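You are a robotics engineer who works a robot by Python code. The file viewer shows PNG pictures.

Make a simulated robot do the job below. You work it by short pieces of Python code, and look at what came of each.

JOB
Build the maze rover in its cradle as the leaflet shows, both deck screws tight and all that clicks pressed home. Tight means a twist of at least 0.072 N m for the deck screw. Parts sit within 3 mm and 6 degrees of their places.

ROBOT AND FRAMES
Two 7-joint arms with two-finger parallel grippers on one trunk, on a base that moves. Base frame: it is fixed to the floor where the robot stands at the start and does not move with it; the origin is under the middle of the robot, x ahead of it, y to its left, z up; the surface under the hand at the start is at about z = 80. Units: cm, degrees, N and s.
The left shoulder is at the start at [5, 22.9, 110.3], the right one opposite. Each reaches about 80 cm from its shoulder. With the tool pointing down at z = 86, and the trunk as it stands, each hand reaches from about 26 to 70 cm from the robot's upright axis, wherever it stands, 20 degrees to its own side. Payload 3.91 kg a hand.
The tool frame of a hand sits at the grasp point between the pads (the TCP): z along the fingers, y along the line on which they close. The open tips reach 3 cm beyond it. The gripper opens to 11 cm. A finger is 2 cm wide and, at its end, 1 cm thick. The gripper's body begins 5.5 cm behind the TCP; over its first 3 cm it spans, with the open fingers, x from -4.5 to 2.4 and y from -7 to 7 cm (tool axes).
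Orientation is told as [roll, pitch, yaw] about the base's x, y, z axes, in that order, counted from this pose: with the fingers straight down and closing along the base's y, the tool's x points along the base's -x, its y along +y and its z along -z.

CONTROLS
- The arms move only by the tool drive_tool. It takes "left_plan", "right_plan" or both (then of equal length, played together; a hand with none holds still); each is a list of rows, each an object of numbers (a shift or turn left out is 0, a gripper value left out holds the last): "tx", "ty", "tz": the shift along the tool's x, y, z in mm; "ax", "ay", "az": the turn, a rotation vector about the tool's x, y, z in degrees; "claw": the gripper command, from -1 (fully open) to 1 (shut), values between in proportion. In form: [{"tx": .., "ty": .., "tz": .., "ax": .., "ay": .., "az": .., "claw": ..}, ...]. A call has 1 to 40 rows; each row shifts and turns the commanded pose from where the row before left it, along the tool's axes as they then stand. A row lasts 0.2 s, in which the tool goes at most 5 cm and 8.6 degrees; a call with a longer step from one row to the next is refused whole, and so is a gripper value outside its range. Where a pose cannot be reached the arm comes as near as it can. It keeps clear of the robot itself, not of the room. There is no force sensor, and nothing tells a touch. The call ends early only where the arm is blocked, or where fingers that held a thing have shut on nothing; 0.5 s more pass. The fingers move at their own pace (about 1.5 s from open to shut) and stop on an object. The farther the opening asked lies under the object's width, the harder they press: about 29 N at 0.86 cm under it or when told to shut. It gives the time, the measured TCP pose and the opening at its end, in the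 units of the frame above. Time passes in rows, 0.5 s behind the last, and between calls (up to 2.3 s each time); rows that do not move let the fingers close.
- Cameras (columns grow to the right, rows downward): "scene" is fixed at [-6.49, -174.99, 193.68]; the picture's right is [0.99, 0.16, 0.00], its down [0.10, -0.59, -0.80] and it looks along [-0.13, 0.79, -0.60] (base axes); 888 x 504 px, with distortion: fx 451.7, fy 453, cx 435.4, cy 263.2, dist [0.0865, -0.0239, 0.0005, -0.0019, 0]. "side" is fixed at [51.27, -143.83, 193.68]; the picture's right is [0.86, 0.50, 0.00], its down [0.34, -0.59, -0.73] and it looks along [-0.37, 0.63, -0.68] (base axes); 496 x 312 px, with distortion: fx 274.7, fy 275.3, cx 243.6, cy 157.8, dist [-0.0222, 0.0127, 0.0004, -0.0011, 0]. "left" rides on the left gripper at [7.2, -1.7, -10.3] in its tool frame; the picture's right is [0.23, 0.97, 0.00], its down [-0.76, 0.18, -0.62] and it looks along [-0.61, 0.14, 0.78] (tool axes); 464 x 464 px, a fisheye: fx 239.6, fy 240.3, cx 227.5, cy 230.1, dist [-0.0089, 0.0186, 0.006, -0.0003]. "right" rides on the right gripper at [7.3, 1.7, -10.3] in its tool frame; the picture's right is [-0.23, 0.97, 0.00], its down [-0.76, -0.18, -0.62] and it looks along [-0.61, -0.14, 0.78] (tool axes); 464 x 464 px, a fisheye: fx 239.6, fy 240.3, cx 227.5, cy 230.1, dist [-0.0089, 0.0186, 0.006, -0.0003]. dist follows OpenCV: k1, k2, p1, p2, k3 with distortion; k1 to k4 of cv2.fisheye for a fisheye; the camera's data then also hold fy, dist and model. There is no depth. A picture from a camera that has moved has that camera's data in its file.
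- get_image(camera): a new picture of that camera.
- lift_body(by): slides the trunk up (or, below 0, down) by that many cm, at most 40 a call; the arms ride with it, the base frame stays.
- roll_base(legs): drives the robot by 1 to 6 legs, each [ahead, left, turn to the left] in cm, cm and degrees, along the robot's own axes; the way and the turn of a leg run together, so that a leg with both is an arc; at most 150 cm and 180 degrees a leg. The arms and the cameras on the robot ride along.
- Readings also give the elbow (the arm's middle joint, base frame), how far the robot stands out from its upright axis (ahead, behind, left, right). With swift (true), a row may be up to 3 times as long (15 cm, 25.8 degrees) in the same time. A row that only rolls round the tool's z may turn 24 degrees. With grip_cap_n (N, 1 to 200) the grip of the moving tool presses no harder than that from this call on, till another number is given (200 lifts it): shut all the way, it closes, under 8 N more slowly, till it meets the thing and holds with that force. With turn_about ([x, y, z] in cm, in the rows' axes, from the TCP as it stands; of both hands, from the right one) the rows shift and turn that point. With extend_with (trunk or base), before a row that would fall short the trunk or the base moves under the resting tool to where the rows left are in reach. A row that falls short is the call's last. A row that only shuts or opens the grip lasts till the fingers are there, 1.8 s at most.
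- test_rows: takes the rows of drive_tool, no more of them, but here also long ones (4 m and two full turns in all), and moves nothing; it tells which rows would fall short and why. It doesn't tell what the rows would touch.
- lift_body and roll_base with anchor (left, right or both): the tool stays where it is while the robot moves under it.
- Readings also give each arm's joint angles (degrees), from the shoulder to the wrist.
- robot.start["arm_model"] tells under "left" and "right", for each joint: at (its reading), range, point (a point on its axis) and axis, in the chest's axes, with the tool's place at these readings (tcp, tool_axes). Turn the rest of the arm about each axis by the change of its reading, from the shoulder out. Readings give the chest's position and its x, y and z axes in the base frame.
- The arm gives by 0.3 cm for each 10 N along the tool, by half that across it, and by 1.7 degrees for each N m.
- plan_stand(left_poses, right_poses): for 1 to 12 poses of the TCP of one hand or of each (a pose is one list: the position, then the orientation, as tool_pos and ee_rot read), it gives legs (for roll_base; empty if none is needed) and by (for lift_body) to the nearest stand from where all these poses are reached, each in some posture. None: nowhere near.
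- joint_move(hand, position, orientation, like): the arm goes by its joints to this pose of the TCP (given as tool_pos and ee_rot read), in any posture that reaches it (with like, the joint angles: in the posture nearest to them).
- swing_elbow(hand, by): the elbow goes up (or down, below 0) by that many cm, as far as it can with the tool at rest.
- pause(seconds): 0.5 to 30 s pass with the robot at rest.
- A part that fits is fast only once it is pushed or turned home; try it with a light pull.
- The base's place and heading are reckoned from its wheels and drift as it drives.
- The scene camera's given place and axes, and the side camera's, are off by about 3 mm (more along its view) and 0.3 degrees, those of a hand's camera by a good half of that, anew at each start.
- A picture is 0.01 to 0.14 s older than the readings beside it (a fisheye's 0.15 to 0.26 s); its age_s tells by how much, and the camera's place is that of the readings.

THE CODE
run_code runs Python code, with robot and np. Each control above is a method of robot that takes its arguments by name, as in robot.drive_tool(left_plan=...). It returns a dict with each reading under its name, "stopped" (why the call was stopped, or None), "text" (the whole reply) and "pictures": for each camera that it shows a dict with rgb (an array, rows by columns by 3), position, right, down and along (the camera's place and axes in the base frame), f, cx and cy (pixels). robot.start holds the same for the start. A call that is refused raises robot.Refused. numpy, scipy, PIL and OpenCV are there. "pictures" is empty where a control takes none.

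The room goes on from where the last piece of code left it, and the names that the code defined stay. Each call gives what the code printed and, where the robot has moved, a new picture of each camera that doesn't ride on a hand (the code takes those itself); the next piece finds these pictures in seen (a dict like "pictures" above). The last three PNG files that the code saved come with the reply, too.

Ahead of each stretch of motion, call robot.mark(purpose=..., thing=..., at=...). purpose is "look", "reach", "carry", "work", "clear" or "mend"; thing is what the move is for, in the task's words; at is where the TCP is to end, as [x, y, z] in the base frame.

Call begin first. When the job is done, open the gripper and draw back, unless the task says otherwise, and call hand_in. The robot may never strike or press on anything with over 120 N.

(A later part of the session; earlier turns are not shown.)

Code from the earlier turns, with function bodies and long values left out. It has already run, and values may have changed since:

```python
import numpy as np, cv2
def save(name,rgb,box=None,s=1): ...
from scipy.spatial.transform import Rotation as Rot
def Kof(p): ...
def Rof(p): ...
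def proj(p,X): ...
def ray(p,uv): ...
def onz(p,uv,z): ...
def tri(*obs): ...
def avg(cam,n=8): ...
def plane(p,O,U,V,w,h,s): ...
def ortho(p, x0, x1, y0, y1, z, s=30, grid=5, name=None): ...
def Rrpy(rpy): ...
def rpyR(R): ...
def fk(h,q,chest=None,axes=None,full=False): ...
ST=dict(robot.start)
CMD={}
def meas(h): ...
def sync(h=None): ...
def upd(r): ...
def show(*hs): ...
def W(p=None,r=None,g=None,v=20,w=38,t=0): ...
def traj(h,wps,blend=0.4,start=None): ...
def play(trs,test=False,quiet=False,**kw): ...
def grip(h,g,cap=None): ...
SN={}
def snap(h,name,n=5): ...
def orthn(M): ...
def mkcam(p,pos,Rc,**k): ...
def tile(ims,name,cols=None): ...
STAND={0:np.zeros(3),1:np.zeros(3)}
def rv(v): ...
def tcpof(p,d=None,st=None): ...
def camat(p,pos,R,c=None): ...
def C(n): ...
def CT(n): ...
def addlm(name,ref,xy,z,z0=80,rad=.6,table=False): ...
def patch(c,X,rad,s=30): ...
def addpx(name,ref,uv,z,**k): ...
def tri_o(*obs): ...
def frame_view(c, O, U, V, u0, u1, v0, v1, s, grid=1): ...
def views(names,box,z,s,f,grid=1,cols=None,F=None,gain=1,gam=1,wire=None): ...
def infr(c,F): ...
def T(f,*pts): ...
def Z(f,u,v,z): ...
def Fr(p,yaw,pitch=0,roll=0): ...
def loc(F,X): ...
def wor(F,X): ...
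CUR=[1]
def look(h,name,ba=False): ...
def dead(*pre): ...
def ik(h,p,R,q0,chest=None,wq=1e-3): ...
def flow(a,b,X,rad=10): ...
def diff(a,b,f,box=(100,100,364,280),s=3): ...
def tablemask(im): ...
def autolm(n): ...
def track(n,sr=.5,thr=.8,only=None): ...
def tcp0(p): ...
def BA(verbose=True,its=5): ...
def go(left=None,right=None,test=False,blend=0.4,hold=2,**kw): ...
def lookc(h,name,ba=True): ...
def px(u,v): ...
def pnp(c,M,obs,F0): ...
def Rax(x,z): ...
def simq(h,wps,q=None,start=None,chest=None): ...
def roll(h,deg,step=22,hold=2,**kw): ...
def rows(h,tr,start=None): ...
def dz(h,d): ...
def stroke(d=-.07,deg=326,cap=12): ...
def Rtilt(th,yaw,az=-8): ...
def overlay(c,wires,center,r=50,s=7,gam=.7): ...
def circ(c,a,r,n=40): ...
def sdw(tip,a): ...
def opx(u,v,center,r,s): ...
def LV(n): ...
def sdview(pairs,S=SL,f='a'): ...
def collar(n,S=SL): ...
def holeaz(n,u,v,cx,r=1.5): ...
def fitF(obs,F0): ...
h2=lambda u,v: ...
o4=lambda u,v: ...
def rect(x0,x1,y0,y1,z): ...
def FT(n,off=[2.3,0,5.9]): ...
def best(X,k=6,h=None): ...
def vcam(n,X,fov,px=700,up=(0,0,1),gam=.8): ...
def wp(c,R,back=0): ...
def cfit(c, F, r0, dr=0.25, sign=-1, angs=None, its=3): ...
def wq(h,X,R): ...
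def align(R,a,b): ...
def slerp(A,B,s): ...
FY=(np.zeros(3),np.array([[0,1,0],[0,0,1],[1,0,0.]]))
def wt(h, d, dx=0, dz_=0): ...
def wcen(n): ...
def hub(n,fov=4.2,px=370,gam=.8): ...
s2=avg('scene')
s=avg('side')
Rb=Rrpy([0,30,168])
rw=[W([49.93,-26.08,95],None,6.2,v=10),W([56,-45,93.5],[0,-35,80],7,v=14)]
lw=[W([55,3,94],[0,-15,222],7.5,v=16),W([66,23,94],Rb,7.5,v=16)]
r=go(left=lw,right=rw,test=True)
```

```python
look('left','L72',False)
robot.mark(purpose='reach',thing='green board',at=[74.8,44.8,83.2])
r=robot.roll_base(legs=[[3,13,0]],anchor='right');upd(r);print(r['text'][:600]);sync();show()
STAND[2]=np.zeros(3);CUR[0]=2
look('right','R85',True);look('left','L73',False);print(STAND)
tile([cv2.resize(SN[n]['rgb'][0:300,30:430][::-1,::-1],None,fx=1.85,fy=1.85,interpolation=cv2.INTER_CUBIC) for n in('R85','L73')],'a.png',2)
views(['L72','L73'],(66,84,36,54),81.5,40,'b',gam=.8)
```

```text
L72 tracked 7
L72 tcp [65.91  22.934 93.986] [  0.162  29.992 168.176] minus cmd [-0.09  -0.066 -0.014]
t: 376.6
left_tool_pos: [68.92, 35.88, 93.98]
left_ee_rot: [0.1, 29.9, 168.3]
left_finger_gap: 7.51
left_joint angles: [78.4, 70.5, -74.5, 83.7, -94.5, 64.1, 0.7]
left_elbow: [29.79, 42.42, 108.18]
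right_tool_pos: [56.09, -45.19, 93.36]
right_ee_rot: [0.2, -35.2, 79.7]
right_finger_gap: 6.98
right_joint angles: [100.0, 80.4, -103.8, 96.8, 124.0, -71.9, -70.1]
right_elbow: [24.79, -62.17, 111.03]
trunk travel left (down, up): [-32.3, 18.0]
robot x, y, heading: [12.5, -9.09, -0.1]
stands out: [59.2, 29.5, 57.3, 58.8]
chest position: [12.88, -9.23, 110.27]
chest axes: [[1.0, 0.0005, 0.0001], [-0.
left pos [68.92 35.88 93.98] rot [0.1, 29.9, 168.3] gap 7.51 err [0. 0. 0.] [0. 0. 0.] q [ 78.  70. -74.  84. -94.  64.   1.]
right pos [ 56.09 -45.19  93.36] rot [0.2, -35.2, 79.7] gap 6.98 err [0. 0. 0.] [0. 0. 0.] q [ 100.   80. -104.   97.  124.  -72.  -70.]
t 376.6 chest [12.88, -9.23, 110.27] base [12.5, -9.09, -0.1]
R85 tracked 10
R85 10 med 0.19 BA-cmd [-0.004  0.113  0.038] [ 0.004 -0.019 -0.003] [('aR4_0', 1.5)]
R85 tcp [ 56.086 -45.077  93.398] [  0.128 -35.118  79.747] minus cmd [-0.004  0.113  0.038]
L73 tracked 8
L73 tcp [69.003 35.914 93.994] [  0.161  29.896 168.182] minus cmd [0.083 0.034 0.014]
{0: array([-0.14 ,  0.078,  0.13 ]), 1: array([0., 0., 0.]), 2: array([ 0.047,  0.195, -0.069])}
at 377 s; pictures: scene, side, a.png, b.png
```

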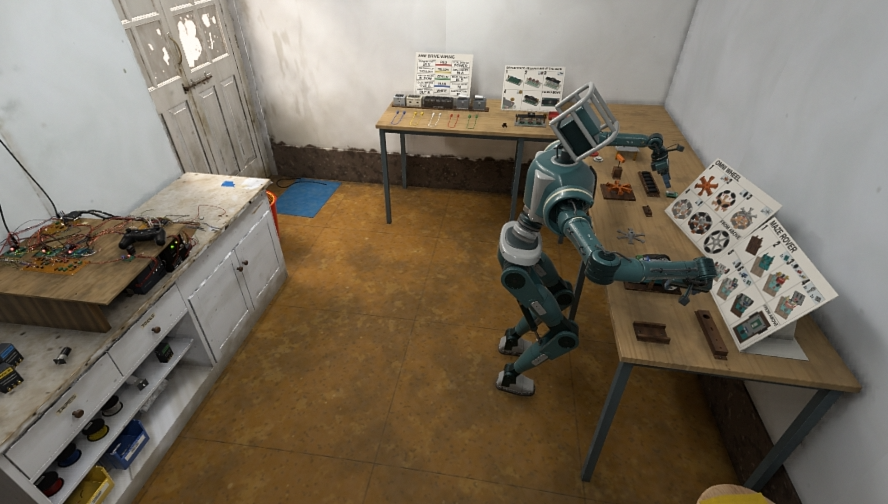

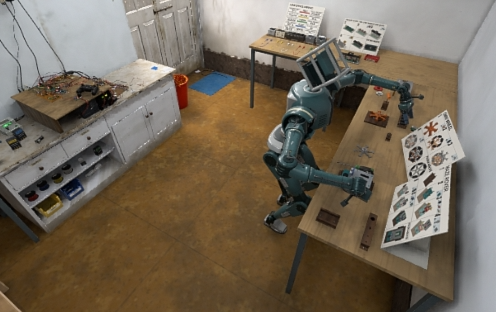

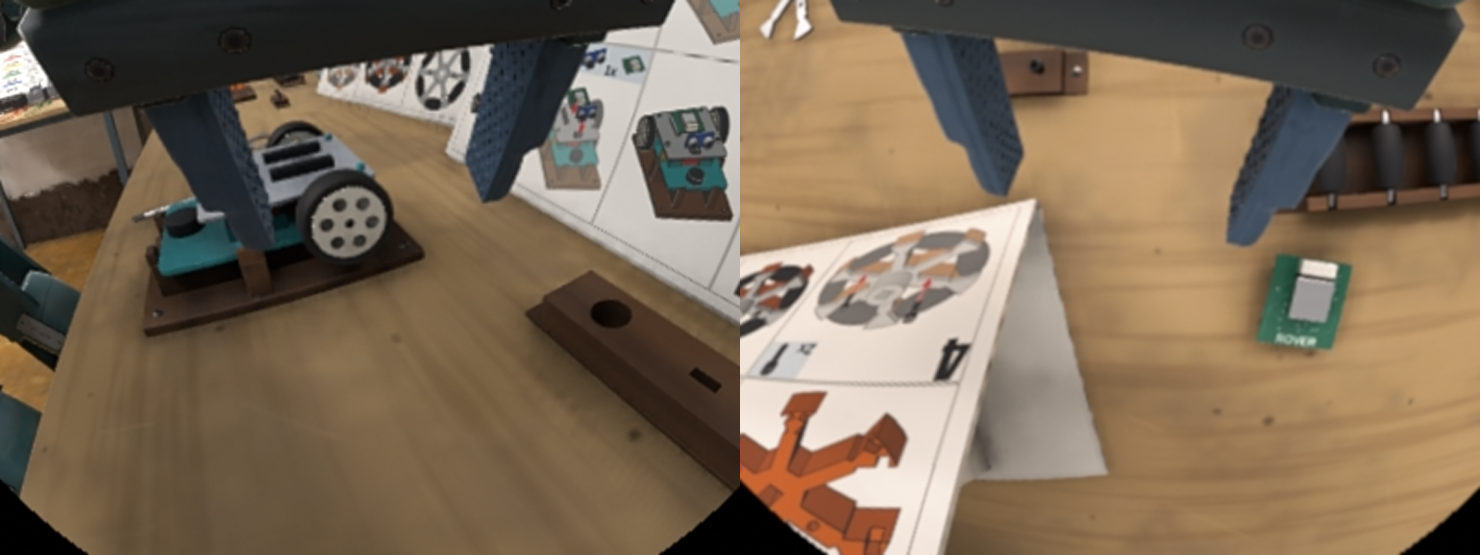

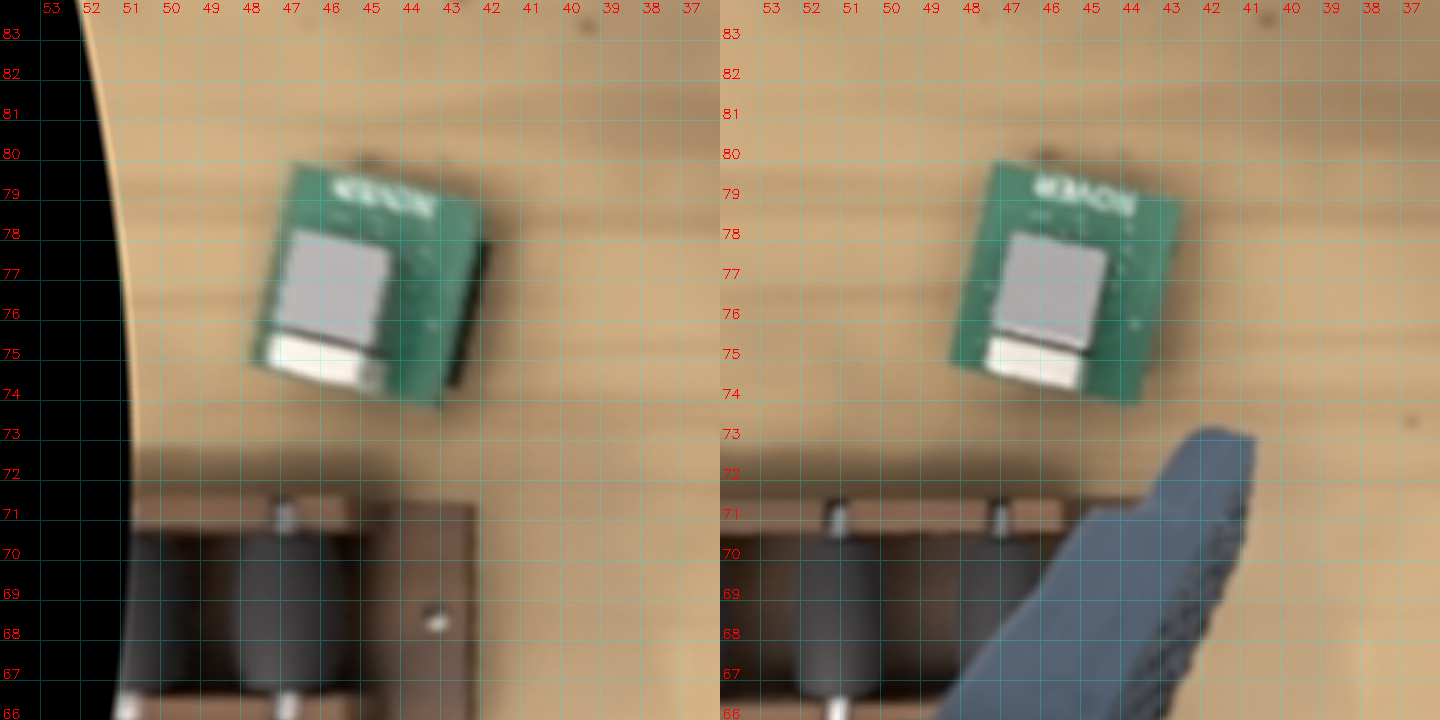

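```python
FB=Fr([76.95,45.45,81.1],-12.5);Rb=Rrpy([0,30,167.5])
pb=wor(FB,[-1.05,0,2.25])
lw=[W(pb+[0,0,6],Rb,7,v=12),W(pb+[0,0,3],Rb,6.6,v=6)]
r=go(left=lw+[W(pb)],test=True)
if 'every row' in r['text']:
    go(left=lw,hold=3)
    look('left','L74',False)
    views(['L72','L73','L74'],(-4,4,-4,4),0,60,'b',gam=.8,F=FB)
    save('a.png',SN['L74']['rgb'][::-1,::-1],None,2)
```

```text
13 rows: every row is in reach
left pos [75.76 45.51 86.27] rot [0.0, 29.9, 167.5] gap 6.61 err [-0.165 -0.167 -0.08 ] [0.022 0.098 0.   ] q [ 75.  49. -70.  32. -85.  61. -36.]
t 379.3 chest [12.89, -9.2, 110.27] base [12.51, -9.08, -0.1]
L74 tracked 0
L74 tcp [75.951 45.682 86.347] [ -0.048  29.883 167.37 ] minus cmd [ 0.026  0.004 -0.003]
at 379 s; pictures: scene, side, b.png, a.png
```

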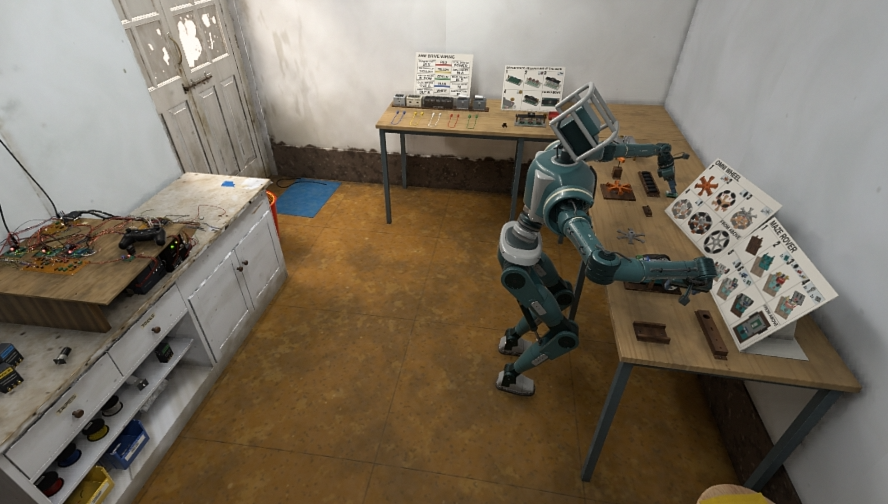

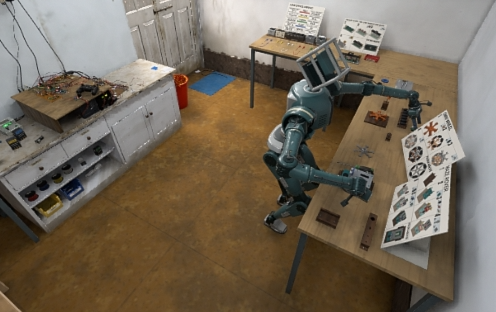

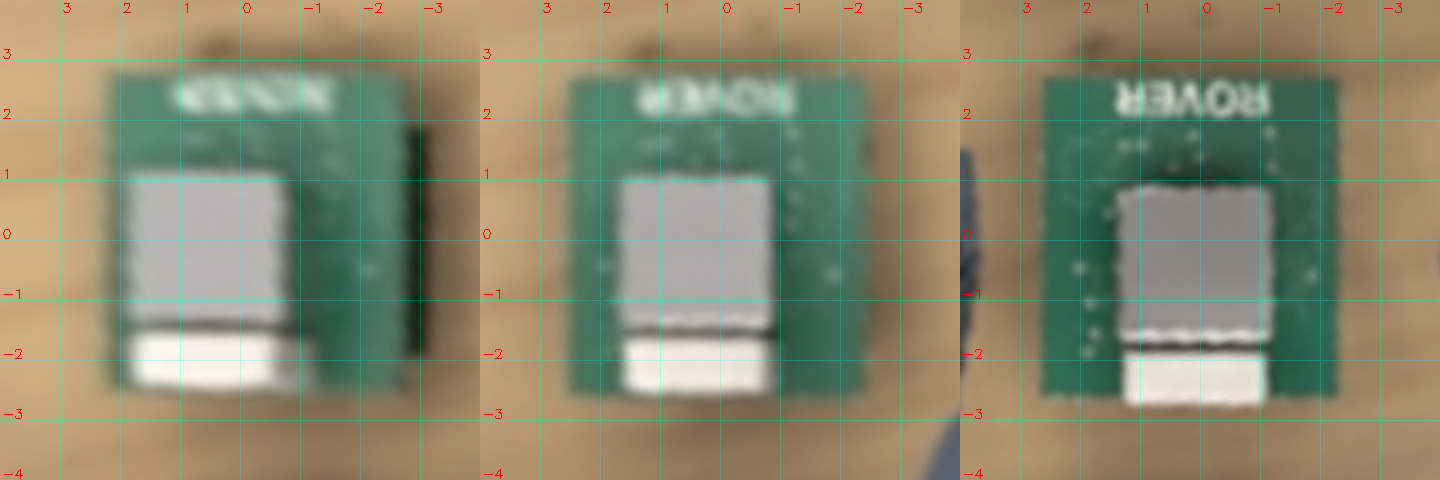

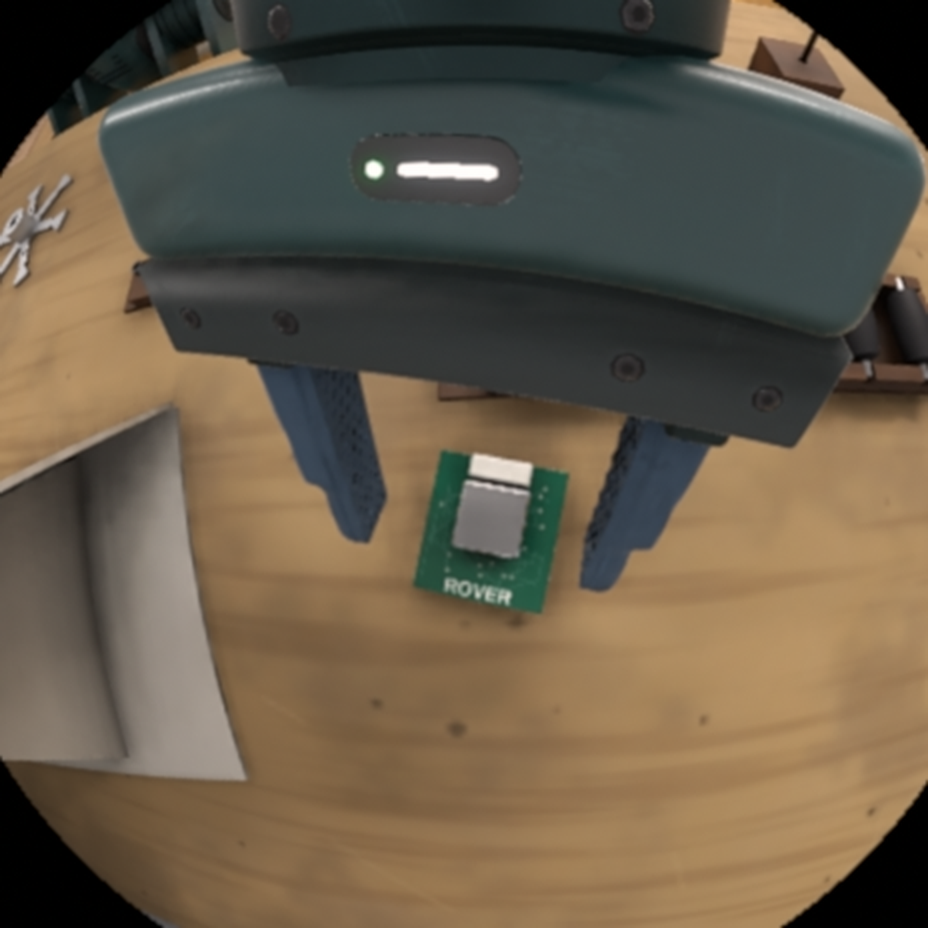

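```python
pb=wor(FB,[-1.05,.14,2.33])
go(left=[W(pb,Rb,6.1,v=4)],hold=2)
look('left','L75',False)
grip('left',0);lookc('left','L76',False)
views(['L74','L75','L76'],(-4,4,-4,4),.2,60,'b',gam=.8,F=FB)
save('a.png',SN['L76']['rgb'][::-1,::-1],(100,160,370,340),4)
```

```text
left pos [75.91 45.71 83.38] rot [0.0, 29.9, 167.5] gap 6.12 err [-0.045 -0.104 -0.05 ] [0.022 0.098 0.   ] q [ 72.  46. -70.  26. -83.  59. -41.]
t 381.1 chest [12.88, -9.2, 110.27] base [12.51, -9.08, -0.1]
L75 tracked 0
L75 tcp [76.054 45.832 83.426] [ -0.038  29.856 167.359] minus cmd [ 0.099  0.018 -0.004]
left pos [75.91 45.72 83.37] rot [0.0, 29.9, 167.5] gap 4.9 err [-0.045 -0.094 -0.06 ] [0.022 0.098 0.   ] q [ 72.  46. -70.  26. -83.  59. -41.]
t 382.1 chest [12.89, -9.2, 110.27] base [12.51, -9.08, -0.1]
L76 tcp [76.03  45.77  83.409] [ -0.04   29.845 167.363]
at 382 s; pictures: scene, side, b.png, a.png
```

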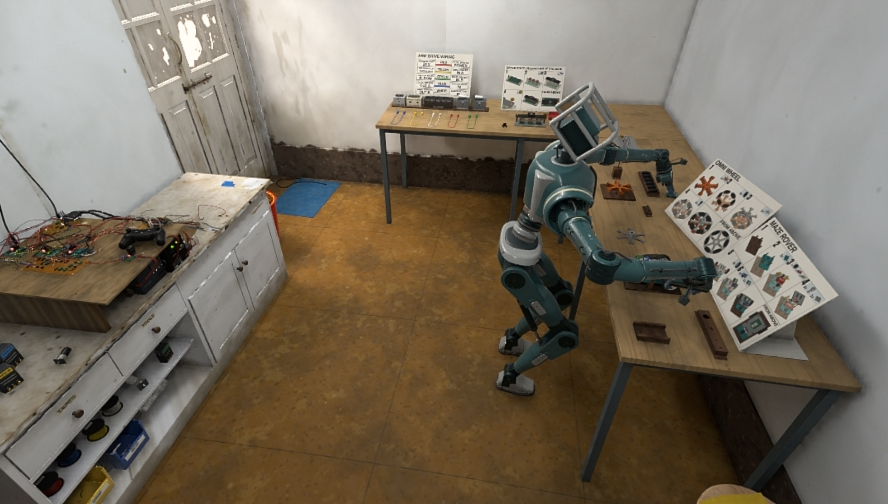

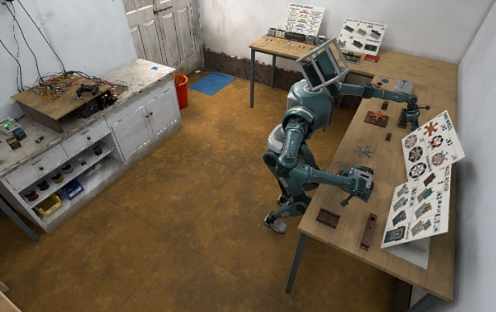

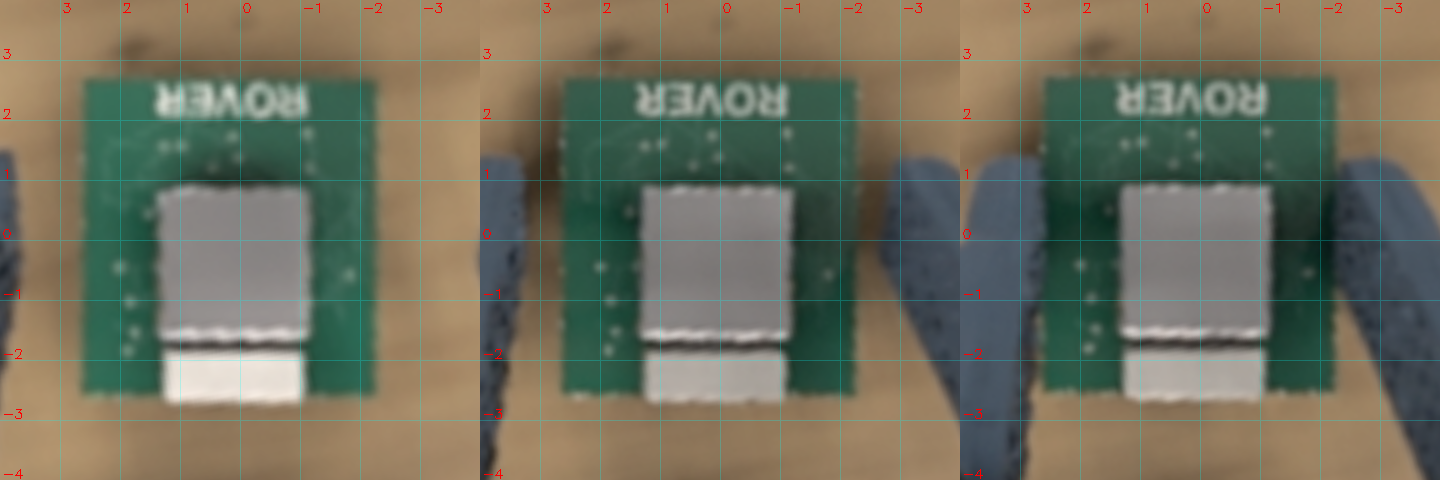

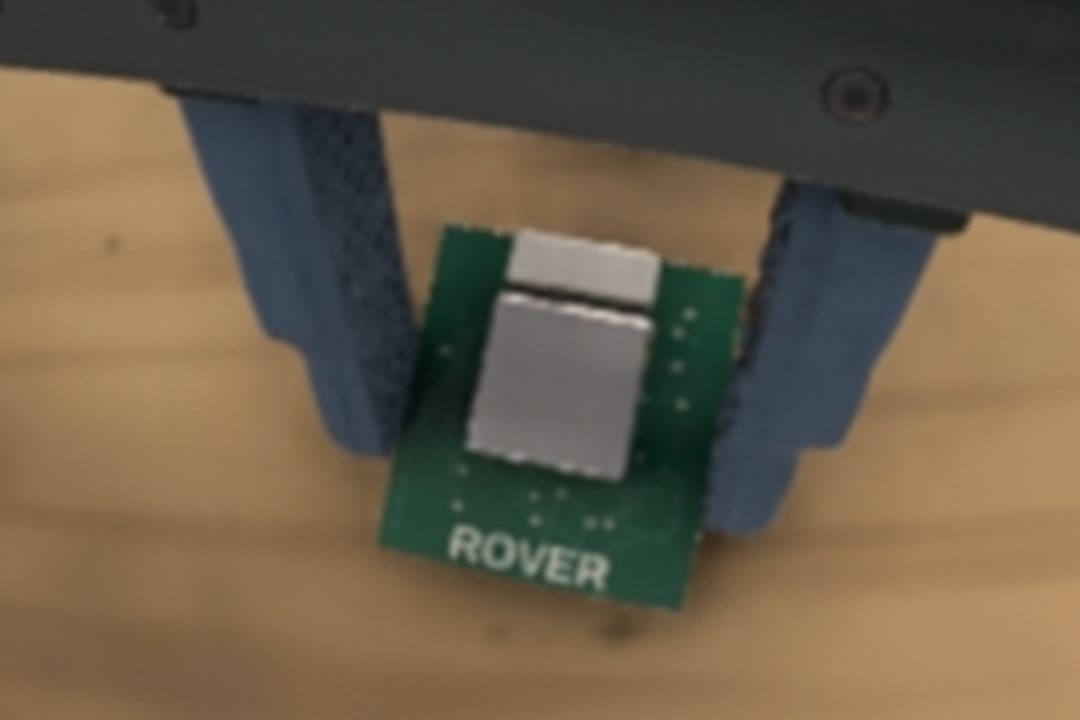

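```python
p,R=tcpof('L76');BO=R.T@(wor(FB,[.10,.175,.2])-p);BR=R.T@FB[1];print(BO,rpyR(BR.T))
Rr=Rrpy([0,29.9,179.7]);pr=np.array([56.42,-26.18,86.68+1.26])-Rr@BO;print(pr)
lw=[W(pb+[0,0,4],v=8),W([67,37,93],v=18),W([58,5,95],Rr,v=22),W(pr+[0,0,4.5],v=20),W(pr+[0,0,1.7],v=5)]
r=go(left=lw+[W(pr-[0,0,.8])],test=True)
if 'every row' in r['text']:
    robot.mark(purpose='carry',thing='green board',at=[float(v) for v in pr])
    go(left=lw,hold=3,blend=.6)
    look('left','L77',True);look('right','R86',True)
    diff('L76','L77','c',(130,110,330,290),3.3)
    views(['L77'],(47,63,-35,-17.5),86.68,60,'b',gam=.7)
    tile([cv2.resize(SN['L77']['rgb'][0:300,60:400][::-1,::-1],None,fx=2.2,fy=2.2,interpolation=cv2.INTER_CUBIC),vcam('R86',[56.4,-27,88.3],10,700)],'a.png',2)
```

```text
[-0.124 -0.063  2.361] [ -0.04   29.845 179.863]
[ 55.35  -26.237  90.048]
30 rows: every row is in reach
left pos [ 55.14 -26.23  91.83] rot [0.2, 30.3, 179.5] gap 4.9 err [-0.21   0.007  0.082] [-0.176 -0.399 -0.3  ] q [  82.  -15.  -87.   82. -129.   97.   93.]
t 388.4 chest [12.87, -9.1, 110.25] base [12.51, -9.08, -0.1]
L77 tracked 11
L77 11 med 0.31 BA-cmd [-0.266 -0.011  0.109] [-0.103  0.018 -0.05 ] [('aR11_0', 1.1), ('aR4_3', 1.1)]
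L77 tcp [ 55.084 -26.249  91.857] [  0.279  30.177 179.368] minus cmd [-0.266 -0.011  0.109]
R86 tracked 9
R86 9 med 0.21 BA-cmd [-0.048  0.044  0.042] [ 0.007 -0.033 -0.022] [('aR11_0', 3.1), ('aR4_0', 4.3)]
R86 tcp [ 56.042 -45.146  93.402] [  0.106 -35.115  79.749] minus cmd [-0.048  0.044  0.042]
at 388 s; pictures: scene, side, c.png, b.png, a.png
```

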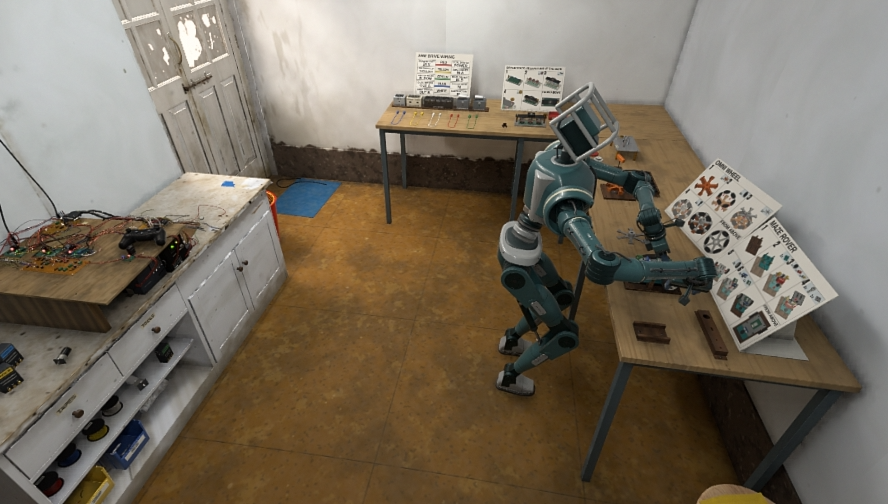

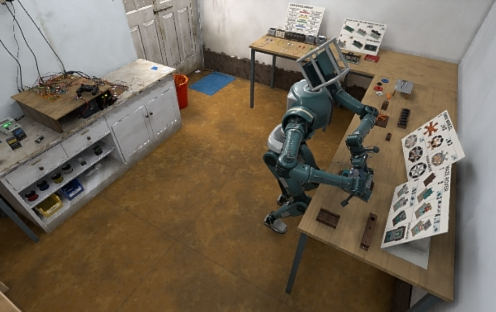

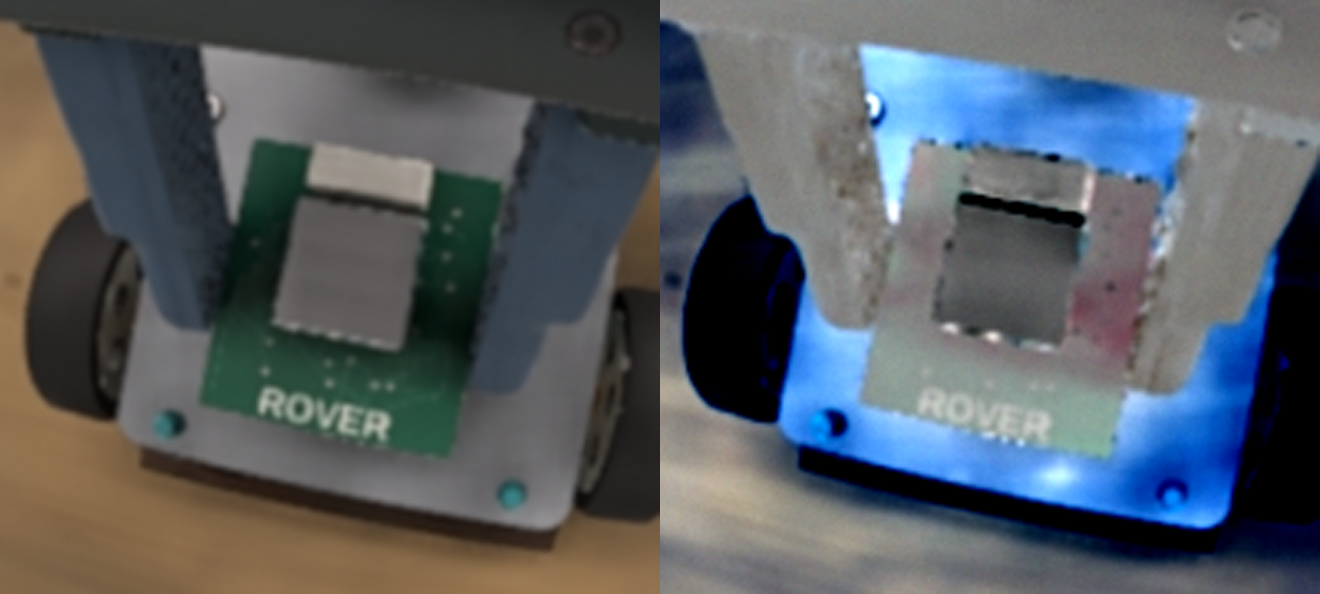

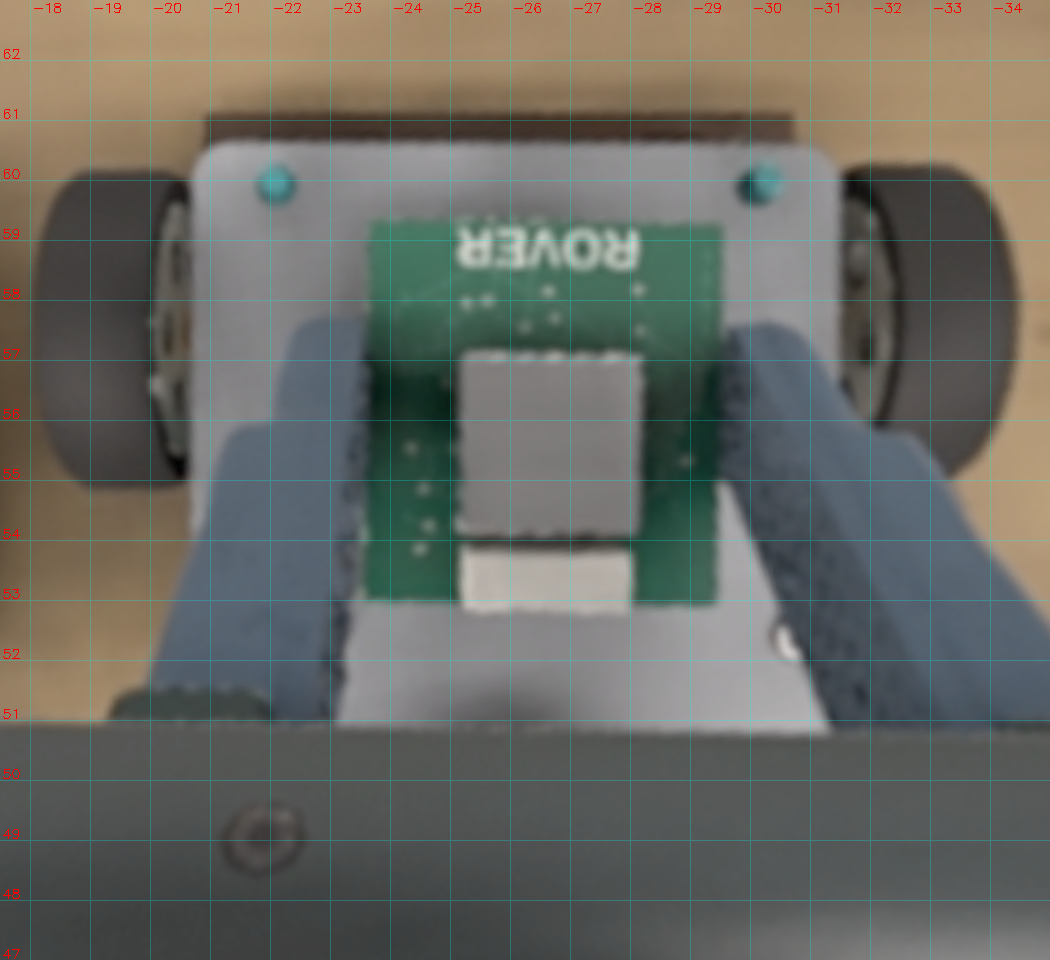

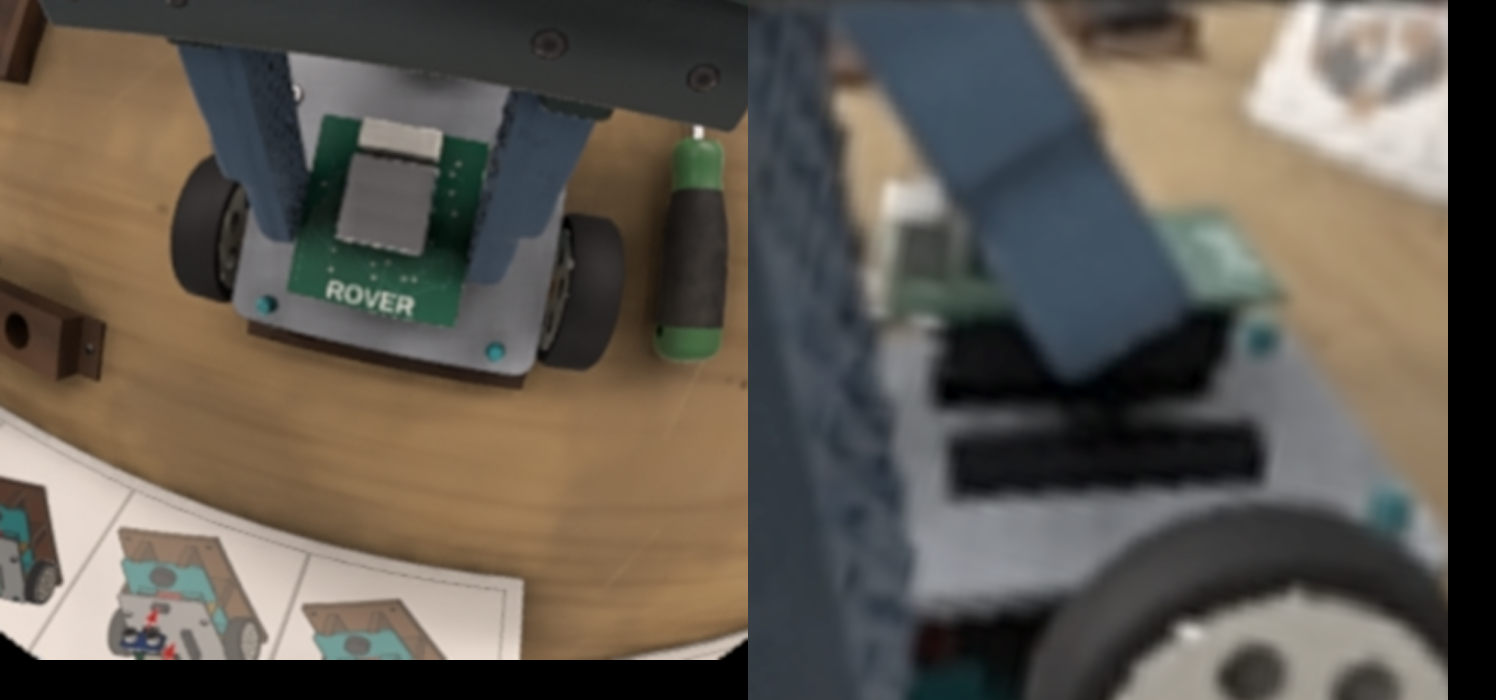

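```python
Rr=Rrpy([0,29.65,179.95]);pk=CMD['left'][0]+[.33,.08,-.9]
go(left=[W(pk,Rr,v=2)],hold=3)
look('left','L78',True);look('right','R87',True)
def bF(n):
    p,R=tcpof(n);F=(p+R@BO,R@BR);print(n,'board',F[0],Rot.from_matrix(F[1]).as_euler('xyz',degrees=True));return F
F=bF('L78');F0=Fr(F[0],Rot.from_matrix(F[1]).as_euler('xyz',degrees=True)[2])
views(['L78'],(-5,6,-7,7),86.68-F[0][2],90,'b',gam=.7,F=F0,wire=[[(4.12,-5.41,86.68-F[0][2]),(4.12,5.41,86.68-F[0][2]),(-4,5.41,86.68-F[0][2])],[(4.12,-5.41,86.68-F[0][2]),(-4,-5.41,86.68-F[0][2])]])
views(['R85','R87'],(85.5,90.5,52.5,60.5),-28.3,90,'a',F=FY,gam=.55,grid=.5)
```

```text
left pos [ 55.48 -26.21  90.73] rot [0.3, 29.6, -180.0] gap 4.9 err [-0.2   -0.053 -0.118] [-0.261  0.05  -0.098] q [  81.  -15.  -87.   81. -129.   96.   93.]
t 390.1 chest [12.87, -9.1, 110.25] base [12.51, -9.08, -0.1]
L78 tracked 10
L78 10 med 0.37 BA-cmd [-0.127 -0.023  0.045] [-0.1   -0.072 -0.009] [('aR4_3', 1.2)]
L78 tcp [ 55.553 -26.18   90.893] [  0.353  29.674 179.917] minus cmd [-0.127 -0.023  0.045]
R87 tracked 9
R87 9 med 0.21 BA-cmd [-0.046  0.04   0.057] [ 0.002 -0.05  -0.01 ] [('aR11_0', 2.4), ('aR4_0', 1.0)]
R87 tcp [ 56.044 -45.15   93.417] [  0.083 -35.114  79.776] minus cmd [-0.046  0.04   0.057]
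L78 board [ 56.616 -26.135  88.78 ] [-0.338  0.175 -0.141]
at 390 s; pictures: scene, side, b.png, a.png
```

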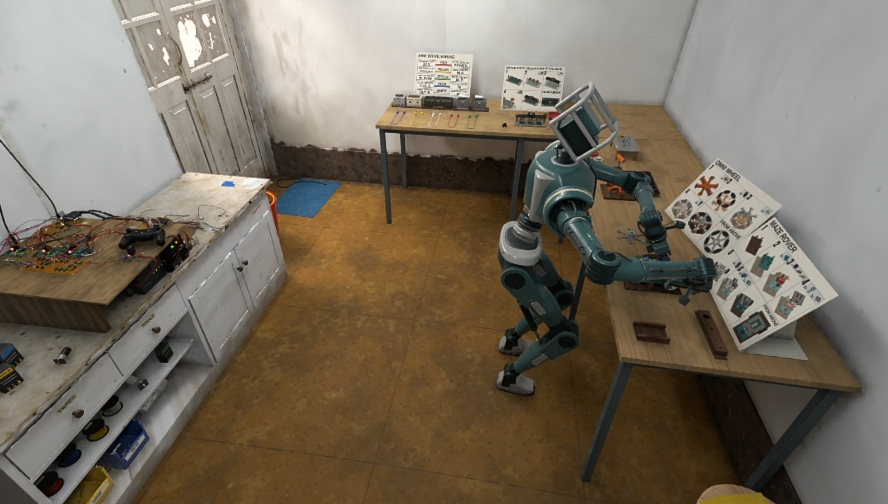

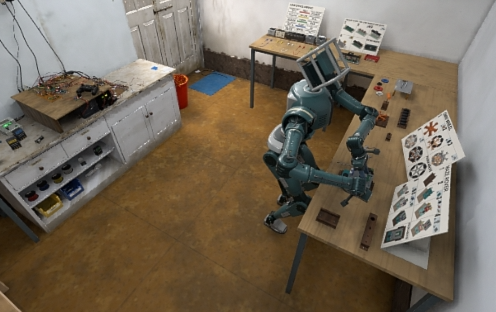

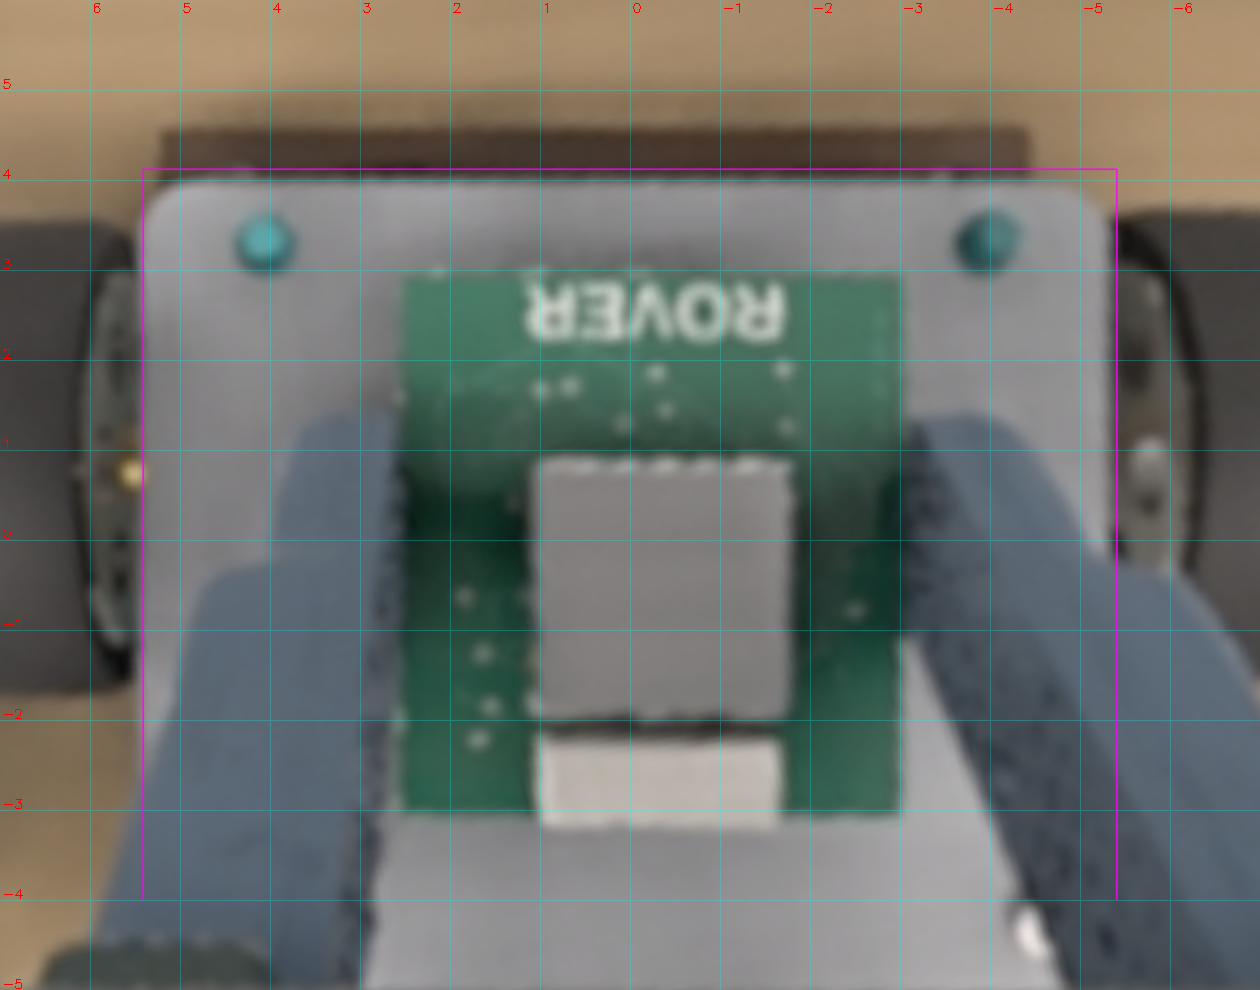

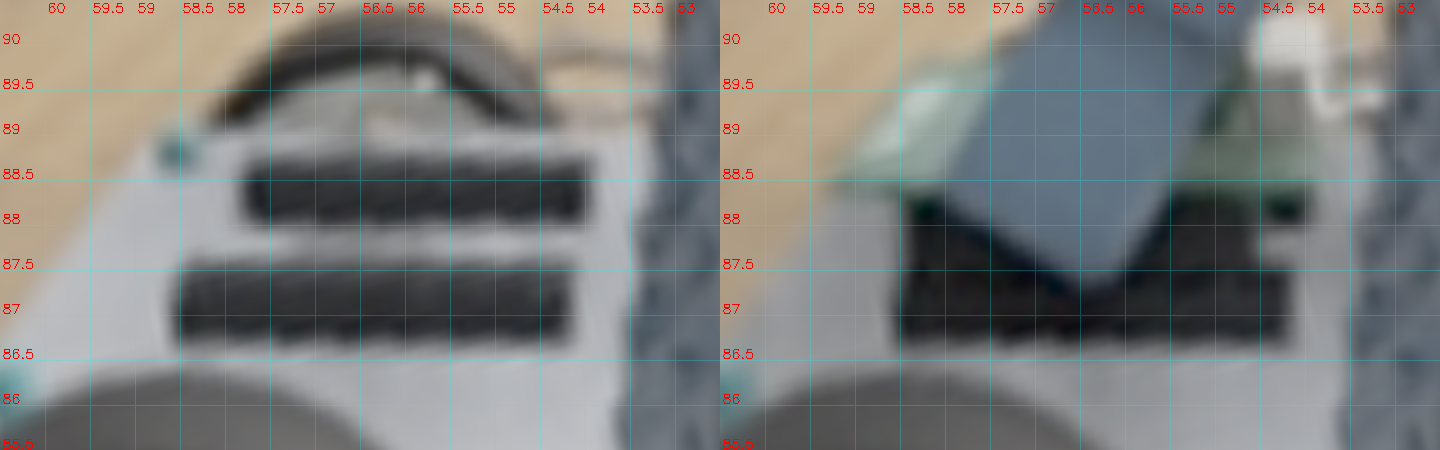

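```python
pk=pk+[-.12,.05,0];Rr=Rrpy([-.2,29.65,179.8])
robot.mark(purpose='work',thing='green board into its headers',at=[55.43,-26.13,90.05])
go(left=[W(pk,Rr,t=.5),W(t=.2),W(pk-[0,0,.6],v=1)],hold=3)
lookc('left','L79');look('right','R88',True)
def bview(n):
    F=bF(n);F0=Fr(F[0],Rot.from_matrix(F[1]).as_euler('xyz',degrees=True)[2]);z=86.68-F[0][2]
    views([n],(-5,6,-7,7),z,70,'b',gam=.7,F=F0,wire=[[(-4,-5.41,z),(4.12,-5.41,z),(4.12,5.41,z),(-4,5.41,z)]])
bview('L79');diff('L78','L79','c',(130,110,330,290),3.3)
views(['R87','R88'],(85.5,90.5,52.5,60.5),-28.3,90,'a',F=FY,gam=.55,grid=.5)
```

```text
left pos [ 55.27 -26.14  90.27] rot [0.3, 29.6, -180.0] gap 4.9 err [-0.29  -0.033  0.022] [-0.435  0.051 -0.047] q [  80.  -15.  -88.   81. -129.   95.   93.]
t 392.6 chest [12.87, -9.1, 110.25] base [12.51, -9.08, -0.1]
L79 8 med 0.27 BA-cmd [-0.195 -0.05   0.083] [-0.01  -0.028 -0.057] []
L79 tcp [ 55.365 -26.157  90.331] [  0.304  29.675 179.857]
R88 tracked 10
R88 10 med 0.25 BA-cmd [-0.048  0.042  0.054] [-0.004 -0.062 -0.014] [('aR11_0', 1.7)]
R88 tcp [ 56.042 -45.148  93.414] [  0.068 -35.11   79.77 ] minus cmd [-0.048  0.042  0.054]
L79 board [ 56.429 -26.109  88.216] [-0.299  0.171 -0.18 ]
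at 393 s; pictures: scene, side, b.png, c.png, a.png
```

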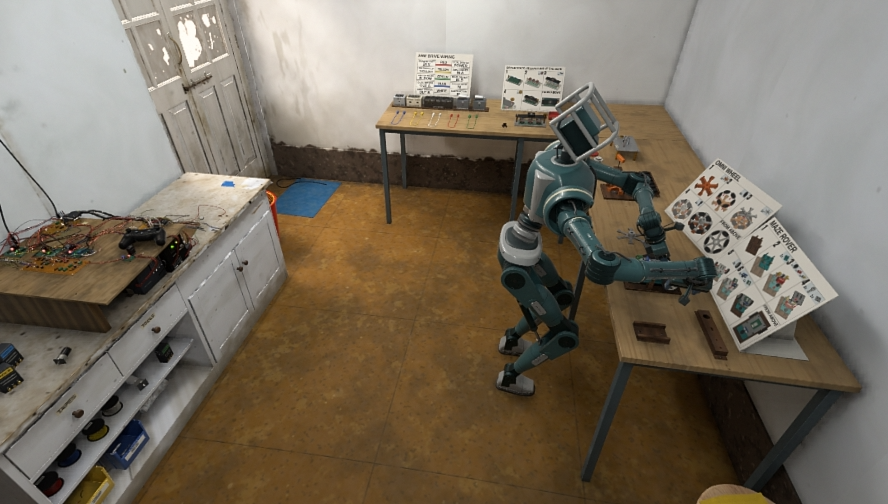

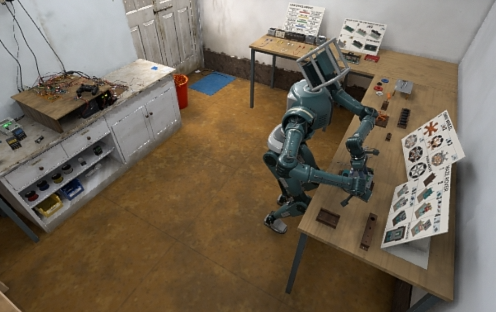

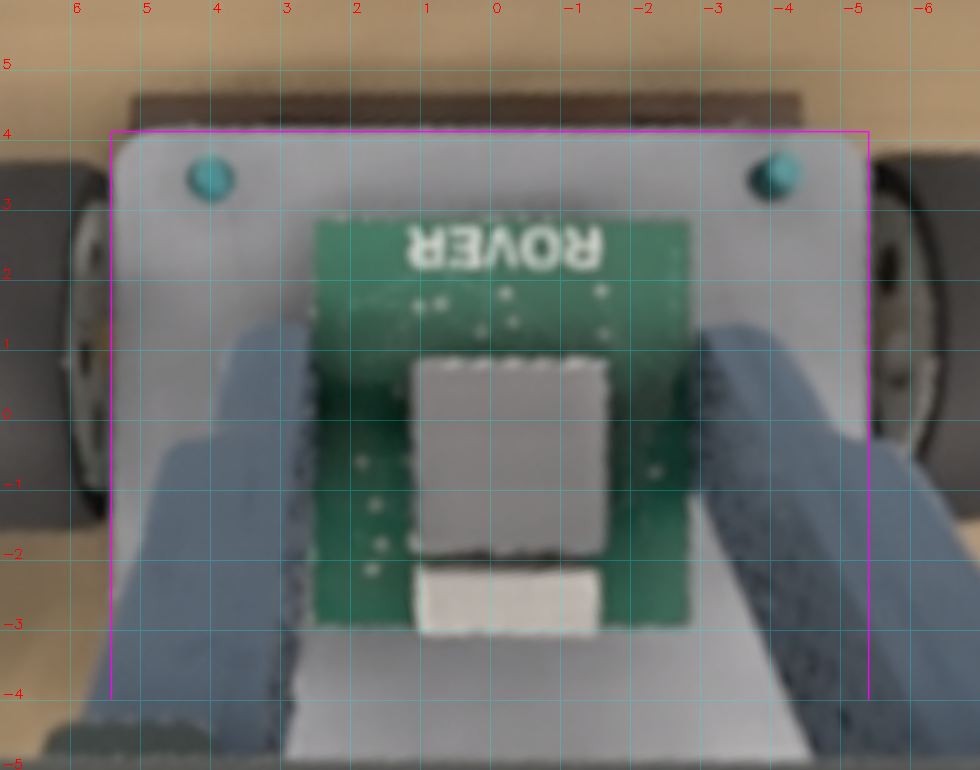

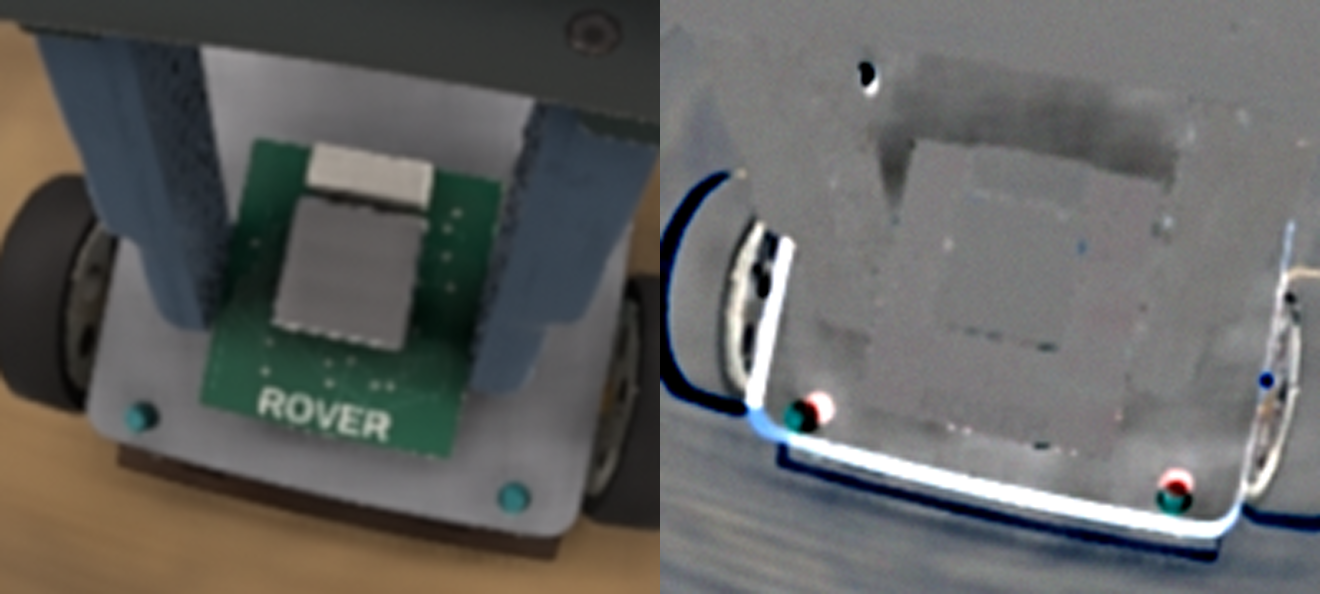

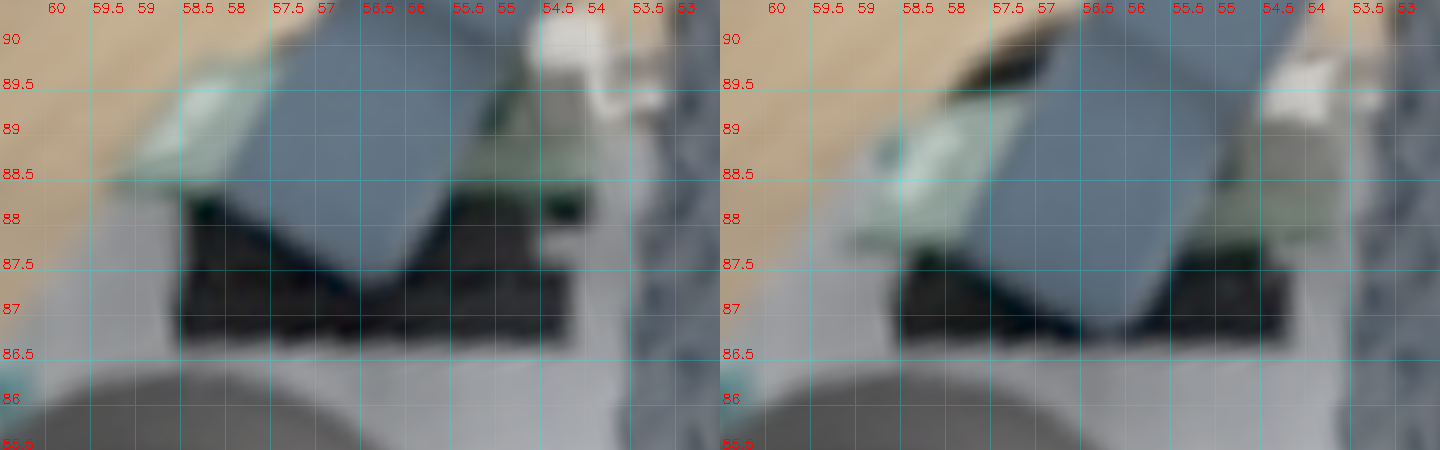

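```python
go(left=[W([pk[0]+.06,pk[1],89.38],v=1.1)],hold=2)
lookc('left','L80');look('right','R89',True)
bview('L80');diff('L79','L80','c',(130,110,330,290),3.3)
views(['R88','R89'],(85.5,90.5,52.5,60.5),-28.3,90,'a',F=FY,gam=.55,grid=.5)
```

```text
left pos [ 55.29 -26.12  90.07] rot [-0.1, 30.0, 179.9] gap 4.9 err [-0.33  -0.013  0.69 ] [-0.088 -0.35   0.05 ] q [  80.  -15.  -88.   81. -130.   95.   93.]
t 394.3 chest [12.66, -9.08, 110.26] base [12.51, -9.07, -0.1]
L80 9 med 0.34 BA-cmd [-0.273 -0.069  0.744] [-0.047 -0.007  0.002] [('aR4_3', 2.0)]
L80 tcp [ 55.347 -26.176  90.124] [ -0.114  30.006 179.767]
R89 tracked 8
R89 8 med 0.14 BA-cmd [-0.098  0.12   0.095] [ 0.057  0.035 -0.032] []
R89 tcp [ 55.992 -45.07   93.455] [  0.081 -34.999  79.788] minus cmd [-0.098  0.12   0.095]
L80 board [ 56.416 -26.122  88.029] [ 0.064 -0.161 -0.069]
at 394 s; pictures: scene, side, b.png, c.png, a.png
```

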